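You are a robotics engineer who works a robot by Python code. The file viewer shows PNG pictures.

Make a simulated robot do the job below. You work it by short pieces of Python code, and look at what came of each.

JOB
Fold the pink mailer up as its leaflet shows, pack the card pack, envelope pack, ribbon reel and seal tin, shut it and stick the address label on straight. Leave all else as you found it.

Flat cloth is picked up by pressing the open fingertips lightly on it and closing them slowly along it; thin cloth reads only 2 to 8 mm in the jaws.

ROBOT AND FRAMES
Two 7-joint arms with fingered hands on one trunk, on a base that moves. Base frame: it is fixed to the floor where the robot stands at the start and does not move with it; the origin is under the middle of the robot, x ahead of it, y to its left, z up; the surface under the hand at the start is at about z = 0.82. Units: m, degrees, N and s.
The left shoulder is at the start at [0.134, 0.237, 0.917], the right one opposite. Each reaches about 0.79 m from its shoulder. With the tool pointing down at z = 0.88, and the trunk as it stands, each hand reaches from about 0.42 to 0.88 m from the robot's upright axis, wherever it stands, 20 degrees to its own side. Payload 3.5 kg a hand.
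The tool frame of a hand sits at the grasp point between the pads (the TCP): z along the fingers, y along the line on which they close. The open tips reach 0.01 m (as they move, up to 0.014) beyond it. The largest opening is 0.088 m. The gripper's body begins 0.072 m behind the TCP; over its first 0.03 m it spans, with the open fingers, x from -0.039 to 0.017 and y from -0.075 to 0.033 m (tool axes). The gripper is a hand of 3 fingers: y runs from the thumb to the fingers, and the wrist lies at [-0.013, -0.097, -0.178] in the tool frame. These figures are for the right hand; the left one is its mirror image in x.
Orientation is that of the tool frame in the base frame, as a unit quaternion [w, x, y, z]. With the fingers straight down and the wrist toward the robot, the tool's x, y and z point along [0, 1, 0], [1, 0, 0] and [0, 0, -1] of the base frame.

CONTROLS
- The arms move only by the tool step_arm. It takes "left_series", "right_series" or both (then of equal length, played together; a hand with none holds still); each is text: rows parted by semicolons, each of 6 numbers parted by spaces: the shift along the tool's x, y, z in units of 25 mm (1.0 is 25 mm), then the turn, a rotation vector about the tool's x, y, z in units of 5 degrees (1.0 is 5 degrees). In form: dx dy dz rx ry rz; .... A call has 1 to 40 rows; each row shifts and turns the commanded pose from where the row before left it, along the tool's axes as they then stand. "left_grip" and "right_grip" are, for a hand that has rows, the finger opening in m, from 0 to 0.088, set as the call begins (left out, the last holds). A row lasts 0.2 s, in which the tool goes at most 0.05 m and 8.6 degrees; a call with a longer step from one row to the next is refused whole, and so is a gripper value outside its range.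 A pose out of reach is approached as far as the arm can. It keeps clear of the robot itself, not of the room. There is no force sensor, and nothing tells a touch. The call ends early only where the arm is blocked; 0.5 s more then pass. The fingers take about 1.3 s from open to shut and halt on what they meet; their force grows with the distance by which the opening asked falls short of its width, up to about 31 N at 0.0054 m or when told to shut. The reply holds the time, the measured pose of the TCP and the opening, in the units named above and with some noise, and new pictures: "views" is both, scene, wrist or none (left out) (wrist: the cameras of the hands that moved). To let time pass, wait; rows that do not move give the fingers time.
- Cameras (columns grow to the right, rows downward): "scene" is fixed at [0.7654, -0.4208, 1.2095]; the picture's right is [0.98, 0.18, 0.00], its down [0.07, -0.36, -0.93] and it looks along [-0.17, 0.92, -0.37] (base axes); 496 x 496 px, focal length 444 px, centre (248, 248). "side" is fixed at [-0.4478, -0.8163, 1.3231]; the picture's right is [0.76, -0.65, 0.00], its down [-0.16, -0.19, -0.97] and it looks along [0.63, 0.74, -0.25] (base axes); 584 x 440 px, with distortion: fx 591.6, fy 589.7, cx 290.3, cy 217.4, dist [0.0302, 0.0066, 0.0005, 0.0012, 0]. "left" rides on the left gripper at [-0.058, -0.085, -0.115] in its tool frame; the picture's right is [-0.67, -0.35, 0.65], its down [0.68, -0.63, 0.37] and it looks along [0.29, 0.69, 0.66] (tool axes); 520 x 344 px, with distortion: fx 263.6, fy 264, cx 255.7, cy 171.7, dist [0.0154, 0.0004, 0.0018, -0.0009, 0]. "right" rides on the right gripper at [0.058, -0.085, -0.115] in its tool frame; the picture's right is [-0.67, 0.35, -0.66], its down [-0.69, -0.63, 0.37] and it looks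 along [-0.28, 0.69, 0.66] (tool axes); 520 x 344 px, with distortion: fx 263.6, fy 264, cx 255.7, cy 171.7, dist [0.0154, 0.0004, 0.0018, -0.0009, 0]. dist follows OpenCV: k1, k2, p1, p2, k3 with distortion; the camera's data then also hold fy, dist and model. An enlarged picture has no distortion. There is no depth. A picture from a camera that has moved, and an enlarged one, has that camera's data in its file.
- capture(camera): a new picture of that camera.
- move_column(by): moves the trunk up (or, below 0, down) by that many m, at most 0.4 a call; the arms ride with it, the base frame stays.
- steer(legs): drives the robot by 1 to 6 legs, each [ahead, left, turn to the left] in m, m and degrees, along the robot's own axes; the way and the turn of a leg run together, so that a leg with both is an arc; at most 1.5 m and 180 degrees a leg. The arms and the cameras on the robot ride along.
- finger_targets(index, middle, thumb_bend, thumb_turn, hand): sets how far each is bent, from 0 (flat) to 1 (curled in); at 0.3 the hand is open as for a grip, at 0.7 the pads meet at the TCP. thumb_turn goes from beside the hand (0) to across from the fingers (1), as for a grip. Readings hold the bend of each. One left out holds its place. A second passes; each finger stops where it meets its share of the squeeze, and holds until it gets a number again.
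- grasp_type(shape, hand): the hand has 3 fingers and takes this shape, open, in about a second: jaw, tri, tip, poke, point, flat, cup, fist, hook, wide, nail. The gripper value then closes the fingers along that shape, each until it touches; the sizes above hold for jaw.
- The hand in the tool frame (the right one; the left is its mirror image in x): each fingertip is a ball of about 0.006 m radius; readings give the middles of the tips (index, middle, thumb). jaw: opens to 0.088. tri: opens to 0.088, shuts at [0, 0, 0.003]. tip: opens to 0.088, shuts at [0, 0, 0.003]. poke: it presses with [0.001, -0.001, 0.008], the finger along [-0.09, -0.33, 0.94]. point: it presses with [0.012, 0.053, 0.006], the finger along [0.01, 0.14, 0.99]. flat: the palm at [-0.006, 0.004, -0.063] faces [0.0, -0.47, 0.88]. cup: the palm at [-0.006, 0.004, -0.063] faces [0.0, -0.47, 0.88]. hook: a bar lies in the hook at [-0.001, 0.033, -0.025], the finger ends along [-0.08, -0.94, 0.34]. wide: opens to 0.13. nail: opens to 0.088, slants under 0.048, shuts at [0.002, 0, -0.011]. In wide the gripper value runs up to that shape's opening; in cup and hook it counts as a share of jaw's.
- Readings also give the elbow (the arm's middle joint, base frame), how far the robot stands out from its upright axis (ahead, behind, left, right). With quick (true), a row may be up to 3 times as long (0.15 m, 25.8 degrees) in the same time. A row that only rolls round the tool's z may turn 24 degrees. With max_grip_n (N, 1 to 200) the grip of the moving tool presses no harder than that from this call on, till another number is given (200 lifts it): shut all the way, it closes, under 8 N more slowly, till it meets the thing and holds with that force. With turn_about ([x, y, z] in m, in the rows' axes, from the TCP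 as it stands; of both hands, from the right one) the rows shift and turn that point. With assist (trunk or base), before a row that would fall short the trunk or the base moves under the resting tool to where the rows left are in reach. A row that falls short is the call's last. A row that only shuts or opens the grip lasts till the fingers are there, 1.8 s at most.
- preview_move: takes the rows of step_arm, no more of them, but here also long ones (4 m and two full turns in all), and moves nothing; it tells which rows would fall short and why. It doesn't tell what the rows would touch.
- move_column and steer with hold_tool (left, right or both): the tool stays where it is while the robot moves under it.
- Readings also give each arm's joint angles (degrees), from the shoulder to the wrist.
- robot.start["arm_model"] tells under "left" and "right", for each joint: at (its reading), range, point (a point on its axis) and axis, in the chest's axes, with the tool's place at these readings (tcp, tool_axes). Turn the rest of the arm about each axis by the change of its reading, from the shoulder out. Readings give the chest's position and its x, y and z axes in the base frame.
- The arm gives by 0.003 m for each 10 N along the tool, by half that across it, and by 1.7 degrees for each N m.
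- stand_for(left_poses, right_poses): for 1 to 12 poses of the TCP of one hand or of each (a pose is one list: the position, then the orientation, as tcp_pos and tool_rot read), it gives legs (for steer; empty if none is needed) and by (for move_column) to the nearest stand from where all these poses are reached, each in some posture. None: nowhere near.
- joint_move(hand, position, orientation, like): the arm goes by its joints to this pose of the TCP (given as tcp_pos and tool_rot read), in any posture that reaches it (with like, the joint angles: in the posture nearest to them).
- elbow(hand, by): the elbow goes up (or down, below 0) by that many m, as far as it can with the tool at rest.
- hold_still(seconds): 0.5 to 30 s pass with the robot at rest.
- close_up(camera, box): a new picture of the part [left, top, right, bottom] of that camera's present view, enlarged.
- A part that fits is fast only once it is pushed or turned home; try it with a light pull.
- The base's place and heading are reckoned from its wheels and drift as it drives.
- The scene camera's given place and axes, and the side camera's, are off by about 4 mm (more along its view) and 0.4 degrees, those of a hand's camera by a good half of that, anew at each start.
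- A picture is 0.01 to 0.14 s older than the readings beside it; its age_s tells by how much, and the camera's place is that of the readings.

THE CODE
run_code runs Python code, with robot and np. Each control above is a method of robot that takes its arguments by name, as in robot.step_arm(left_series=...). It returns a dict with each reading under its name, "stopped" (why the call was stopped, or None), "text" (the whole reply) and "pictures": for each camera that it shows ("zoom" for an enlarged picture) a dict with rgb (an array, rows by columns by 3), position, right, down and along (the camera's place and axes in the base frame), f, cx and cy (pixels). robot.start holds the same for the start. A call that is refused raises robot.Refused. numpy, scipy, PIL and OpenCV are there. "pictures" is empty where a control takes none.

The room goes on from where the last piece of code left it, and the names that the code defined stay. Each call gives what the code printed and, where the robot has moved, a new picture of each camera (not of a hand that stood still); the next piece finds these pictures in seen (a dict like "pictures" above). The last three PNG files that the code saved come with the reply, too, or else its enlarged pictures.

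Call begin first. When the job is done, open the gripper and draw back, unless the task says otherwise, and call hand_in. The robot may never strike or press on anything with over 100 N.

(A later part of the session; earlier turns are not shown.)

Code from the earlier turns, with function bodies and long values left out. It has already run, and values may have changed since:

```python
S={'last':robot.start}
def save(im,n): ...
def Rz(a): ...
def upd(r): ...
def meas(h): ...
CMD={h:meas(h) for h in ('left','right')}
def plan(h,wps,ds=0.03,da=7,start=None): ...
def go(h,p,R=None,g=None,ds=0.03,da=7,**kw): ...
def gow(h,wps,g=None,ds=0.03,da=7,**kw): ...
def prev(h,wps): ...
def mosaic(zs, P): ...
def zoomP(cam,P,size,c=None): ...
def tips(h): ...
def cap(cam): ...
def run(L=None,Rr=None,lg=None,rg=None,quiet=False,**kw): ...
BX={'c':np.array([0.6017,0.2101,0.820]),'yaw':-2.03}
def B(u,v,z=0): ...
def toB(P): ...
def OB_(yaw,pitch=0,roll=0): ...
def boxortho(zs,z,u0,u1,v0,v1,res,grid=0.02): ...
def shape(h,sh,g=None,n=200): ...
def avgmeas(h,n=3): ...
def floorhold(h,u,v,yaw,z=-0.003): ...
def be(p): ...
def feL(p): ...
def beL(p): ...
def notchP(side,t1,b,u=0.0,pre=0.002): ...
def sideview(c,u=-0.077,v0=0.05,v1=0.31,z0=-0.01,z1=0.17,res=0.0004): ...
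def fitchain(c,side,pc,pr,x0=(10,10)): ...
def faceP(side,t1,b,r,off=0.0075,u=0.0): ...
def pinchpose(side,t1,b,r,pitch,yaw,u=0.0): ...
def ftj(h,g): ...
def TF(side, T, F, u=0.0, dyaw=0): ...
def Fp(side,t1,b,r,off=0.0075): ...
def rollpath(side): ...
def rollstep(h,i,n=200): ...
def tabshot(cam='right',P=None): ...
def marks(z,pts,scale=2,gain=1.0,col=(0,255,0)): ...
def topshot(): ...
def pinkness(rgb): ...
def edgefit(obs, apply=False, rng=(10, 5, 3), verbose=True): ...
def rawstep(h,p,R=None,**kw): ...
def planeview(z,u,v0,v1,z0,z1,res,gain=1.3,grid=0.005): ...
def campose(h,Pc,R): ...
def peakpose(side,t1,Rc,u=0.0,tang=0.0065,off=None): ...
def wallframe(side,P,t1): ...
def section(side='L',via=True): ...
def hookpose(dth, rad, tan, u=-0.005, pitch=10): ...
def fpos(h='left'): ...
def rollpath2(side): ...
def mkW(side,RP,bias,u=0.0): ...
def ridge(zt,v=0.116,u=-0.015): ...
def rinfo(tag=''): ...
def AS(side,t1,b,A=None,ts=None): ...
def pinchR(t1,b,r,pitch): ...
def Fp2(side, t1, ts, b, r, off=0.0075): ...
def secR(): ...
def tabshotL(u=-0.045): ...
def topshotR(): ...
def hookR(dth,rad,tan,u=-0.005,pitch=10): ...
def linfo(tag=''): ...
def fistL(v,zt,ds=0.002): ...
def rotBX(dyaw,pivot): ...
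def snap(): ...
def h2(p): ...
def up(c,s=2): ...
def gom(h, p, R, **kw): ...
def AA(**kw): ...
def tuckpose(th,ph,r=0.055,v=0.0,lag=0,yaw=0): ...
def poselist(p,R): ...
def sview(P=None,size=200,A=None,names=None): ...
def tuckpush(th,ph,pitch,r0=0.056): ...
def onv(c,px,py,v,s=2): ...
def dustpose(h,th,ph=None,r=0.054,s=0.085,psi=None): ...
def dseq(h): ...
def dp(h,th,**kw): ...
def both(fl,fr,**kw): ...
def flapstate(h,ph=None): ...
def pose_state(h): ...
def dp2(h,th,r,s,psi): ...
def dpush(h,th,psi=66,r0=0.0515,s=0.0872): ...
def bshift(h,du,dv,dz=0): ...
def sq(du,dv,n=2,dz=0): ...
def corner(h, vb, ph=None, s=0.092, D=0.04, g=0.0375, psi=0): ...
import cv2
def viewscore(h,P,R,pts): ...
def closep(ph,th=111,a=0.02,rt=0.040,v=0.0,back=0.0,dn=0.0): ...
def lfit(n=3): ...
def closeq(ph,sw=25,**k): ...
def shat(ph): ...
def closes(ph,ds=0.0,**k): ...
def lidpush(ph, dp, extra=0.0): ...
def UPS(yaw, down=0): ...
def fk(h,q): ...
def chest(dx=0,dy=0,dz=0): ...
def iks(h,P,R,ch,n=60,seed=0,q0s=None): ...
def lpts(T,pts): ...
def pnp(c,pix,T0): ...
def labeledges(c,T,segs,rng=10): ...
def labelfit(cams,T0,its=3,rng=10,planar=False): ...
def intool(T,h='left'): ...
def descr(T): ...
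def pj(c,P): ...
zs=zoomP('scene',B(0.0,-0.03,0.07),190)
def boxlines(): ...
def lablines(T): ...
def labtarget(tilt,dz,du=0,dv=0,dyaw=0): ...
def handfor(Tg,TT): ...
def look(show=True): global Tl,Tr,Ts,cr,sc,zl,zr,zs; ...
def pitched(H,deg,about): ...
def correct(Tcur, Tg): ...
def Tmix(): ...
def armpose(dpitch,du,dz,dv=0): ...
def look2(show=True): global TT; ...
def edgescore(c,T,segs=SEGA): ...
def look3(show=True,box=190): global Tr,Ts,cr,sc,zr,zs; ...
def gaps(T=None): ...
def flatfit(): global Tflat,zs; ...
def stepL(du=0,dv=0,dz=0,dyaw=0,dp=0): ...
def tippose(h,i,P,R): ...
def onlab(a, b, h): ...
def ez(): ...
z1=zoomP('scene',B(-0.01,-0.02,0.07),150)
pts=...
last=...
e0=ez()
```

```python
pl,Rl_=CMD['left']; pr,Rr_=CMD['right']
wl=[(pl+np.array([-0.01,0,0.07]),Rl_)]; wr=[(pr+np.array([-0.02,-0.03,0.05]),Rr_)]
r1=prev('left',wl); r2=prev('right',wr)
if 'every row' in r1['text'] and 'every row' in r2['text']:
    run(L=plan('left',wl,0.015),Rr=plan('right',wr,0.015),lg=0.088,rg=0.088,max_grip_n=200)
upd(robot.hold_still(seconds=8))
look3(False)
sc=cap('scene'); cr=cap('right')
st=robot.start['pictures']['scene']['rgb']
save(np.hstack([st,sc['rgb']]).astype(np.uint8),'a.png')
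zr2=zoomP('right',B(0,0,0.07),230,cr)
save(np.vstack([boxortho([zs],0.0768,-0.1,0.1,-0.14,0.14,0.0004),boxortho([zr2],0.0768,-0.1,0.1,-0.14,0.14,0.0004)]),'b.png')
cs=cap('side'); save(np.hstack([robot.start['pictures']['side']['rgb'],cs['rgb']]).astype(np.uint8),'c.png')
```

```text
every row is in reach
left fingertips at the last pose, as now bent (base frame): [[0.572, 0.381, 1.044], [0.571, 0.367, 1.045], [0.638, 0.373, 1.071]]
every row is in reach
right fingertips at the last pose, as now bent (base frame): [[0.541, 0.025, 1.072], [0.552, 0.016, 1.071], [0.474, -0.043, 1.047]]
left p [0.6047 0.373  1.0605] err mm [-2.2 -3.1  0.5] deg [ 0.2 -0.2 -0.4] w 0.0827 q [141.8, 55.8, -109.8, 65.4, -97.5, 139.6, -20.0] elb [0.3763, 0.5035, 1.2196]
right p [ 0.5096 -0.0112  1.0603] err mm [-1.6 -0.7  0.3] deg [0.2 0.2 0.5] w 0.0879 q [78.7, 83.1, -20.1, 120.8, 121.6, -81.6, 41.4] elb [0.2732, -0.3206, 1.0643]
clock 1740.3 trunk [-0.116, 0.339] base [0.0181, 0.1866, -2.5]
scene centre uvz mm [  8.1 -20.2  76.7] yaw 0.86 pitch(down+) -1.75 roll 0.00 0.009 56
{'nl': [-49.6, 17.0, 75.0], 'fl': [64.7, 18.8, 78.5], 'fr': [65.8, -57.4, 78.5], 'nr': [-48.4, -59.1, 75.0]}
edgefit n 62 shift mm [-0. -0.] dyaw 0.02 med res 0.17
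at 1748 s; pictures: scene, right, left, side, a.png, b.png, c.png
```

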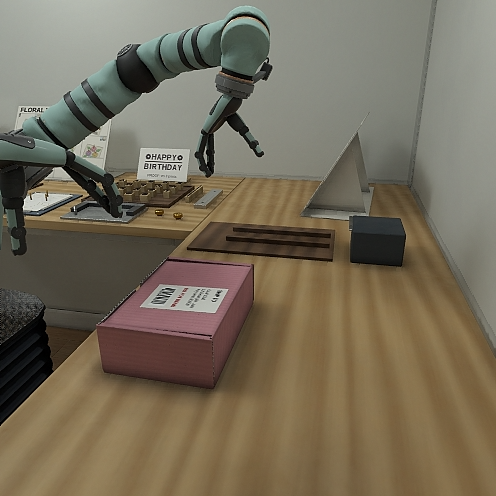

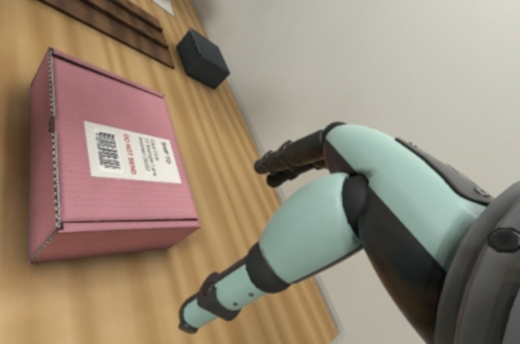

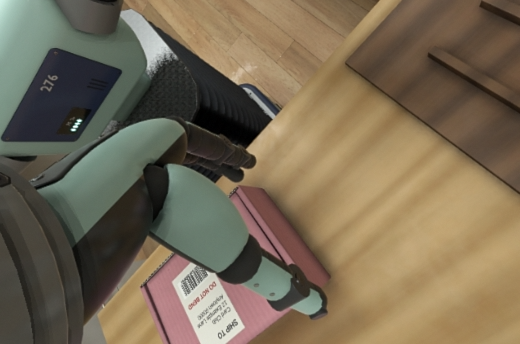

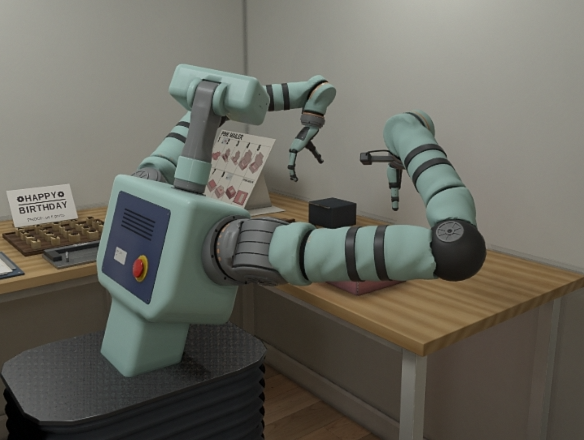

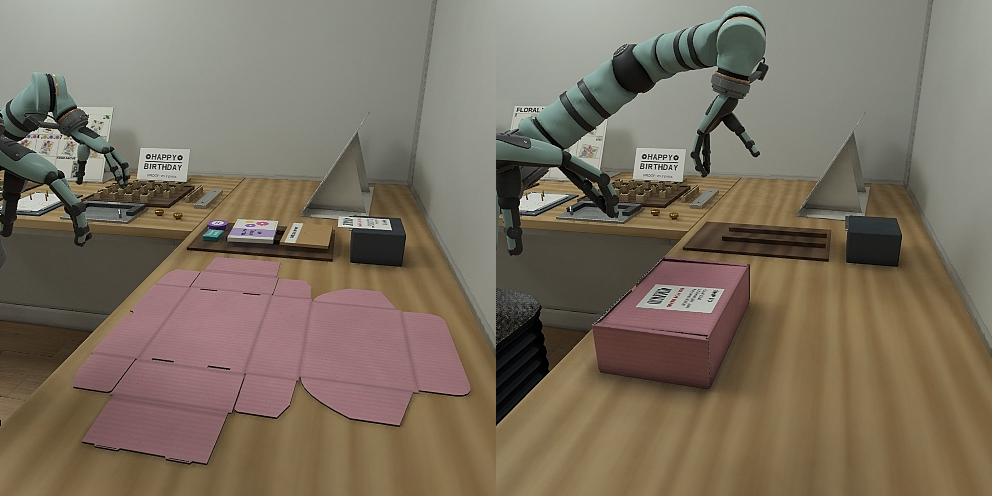

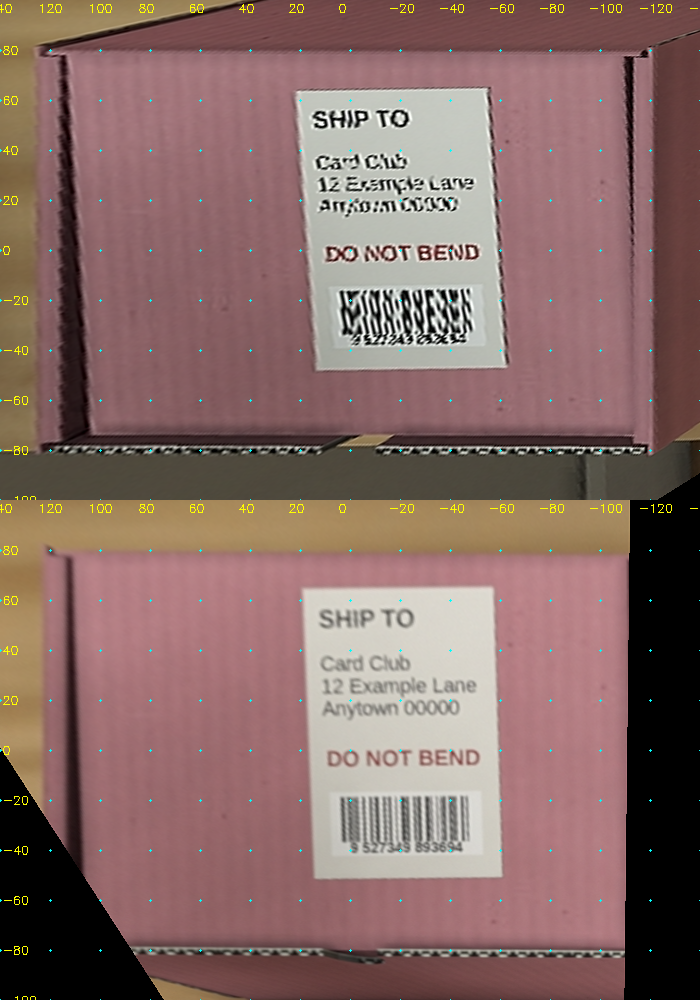

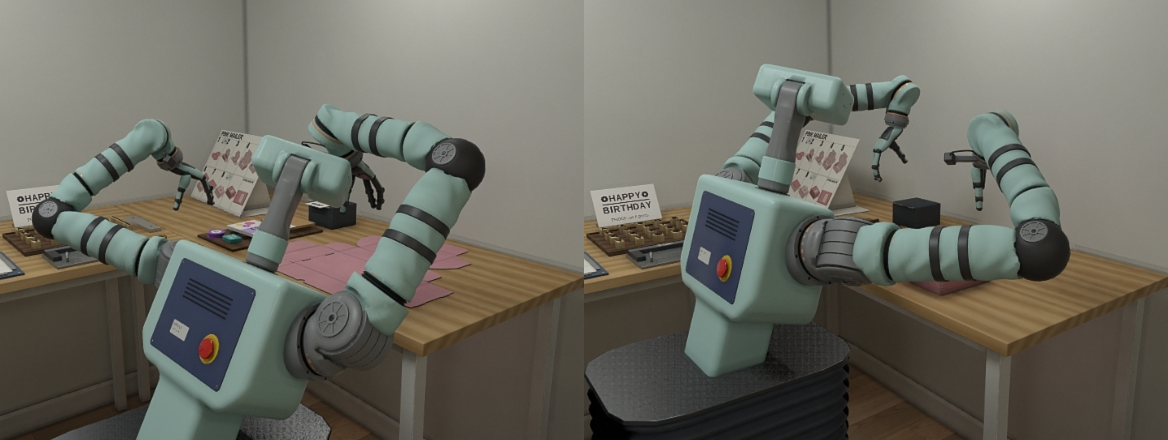

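```python
def lidortho(c,res=0.0004):
    U,V=np.meshgrid(np.arange(0.1,-0.1,-res),np.arange(0.14,-0.14,-res),indexing='ij')
    Z=0.0767+(U-0.008)*np.tan(np.radians(1.75))
    P=np.stack([U,V,Z],-1)@Rz(BX['yaw']).T+BX['c']
    im=np.ascontiguousarray(mosaic([c],P))
    for v in (0.11,0.0181,-0.0581,-0.11):
        x=int(round((0.14-v)/res))
        for y in range(20,480,12): cv2.line(im,(x,y),(x,y+3),(0,255,0),1)
    return im
zr3=zoomP('right',B(0,-0.02,0.07),290,cap('right'))
save(np.vstack([lidortho(zs),lidortho(zr3)]),'b.png')
```

```text
at 1748 s; pictures: b.png
```

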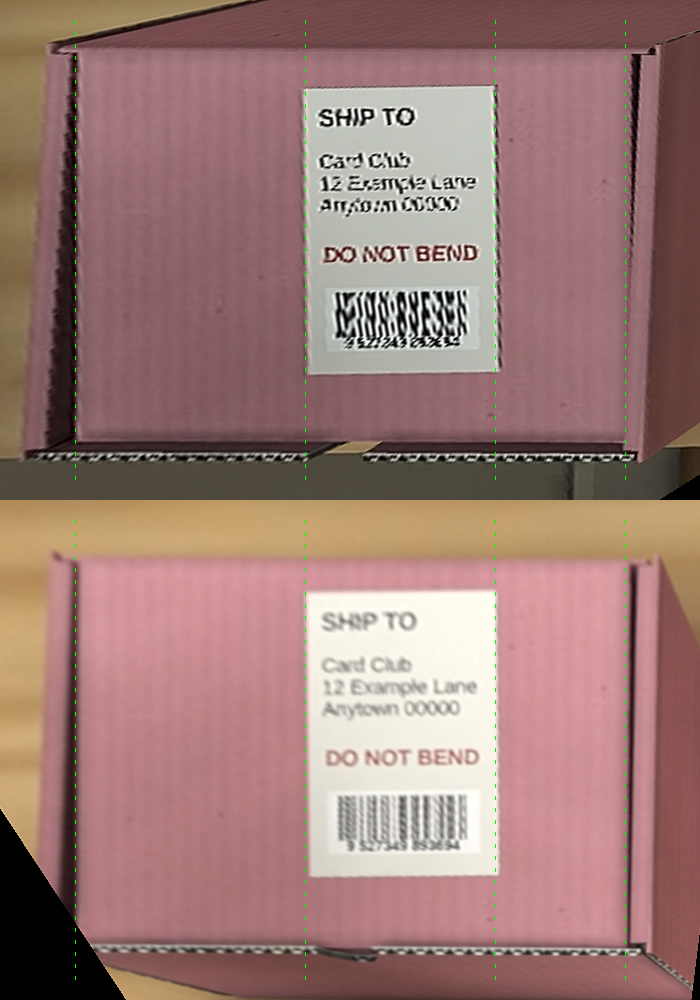

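Request:
hand_in()

```text
Handed in.
```

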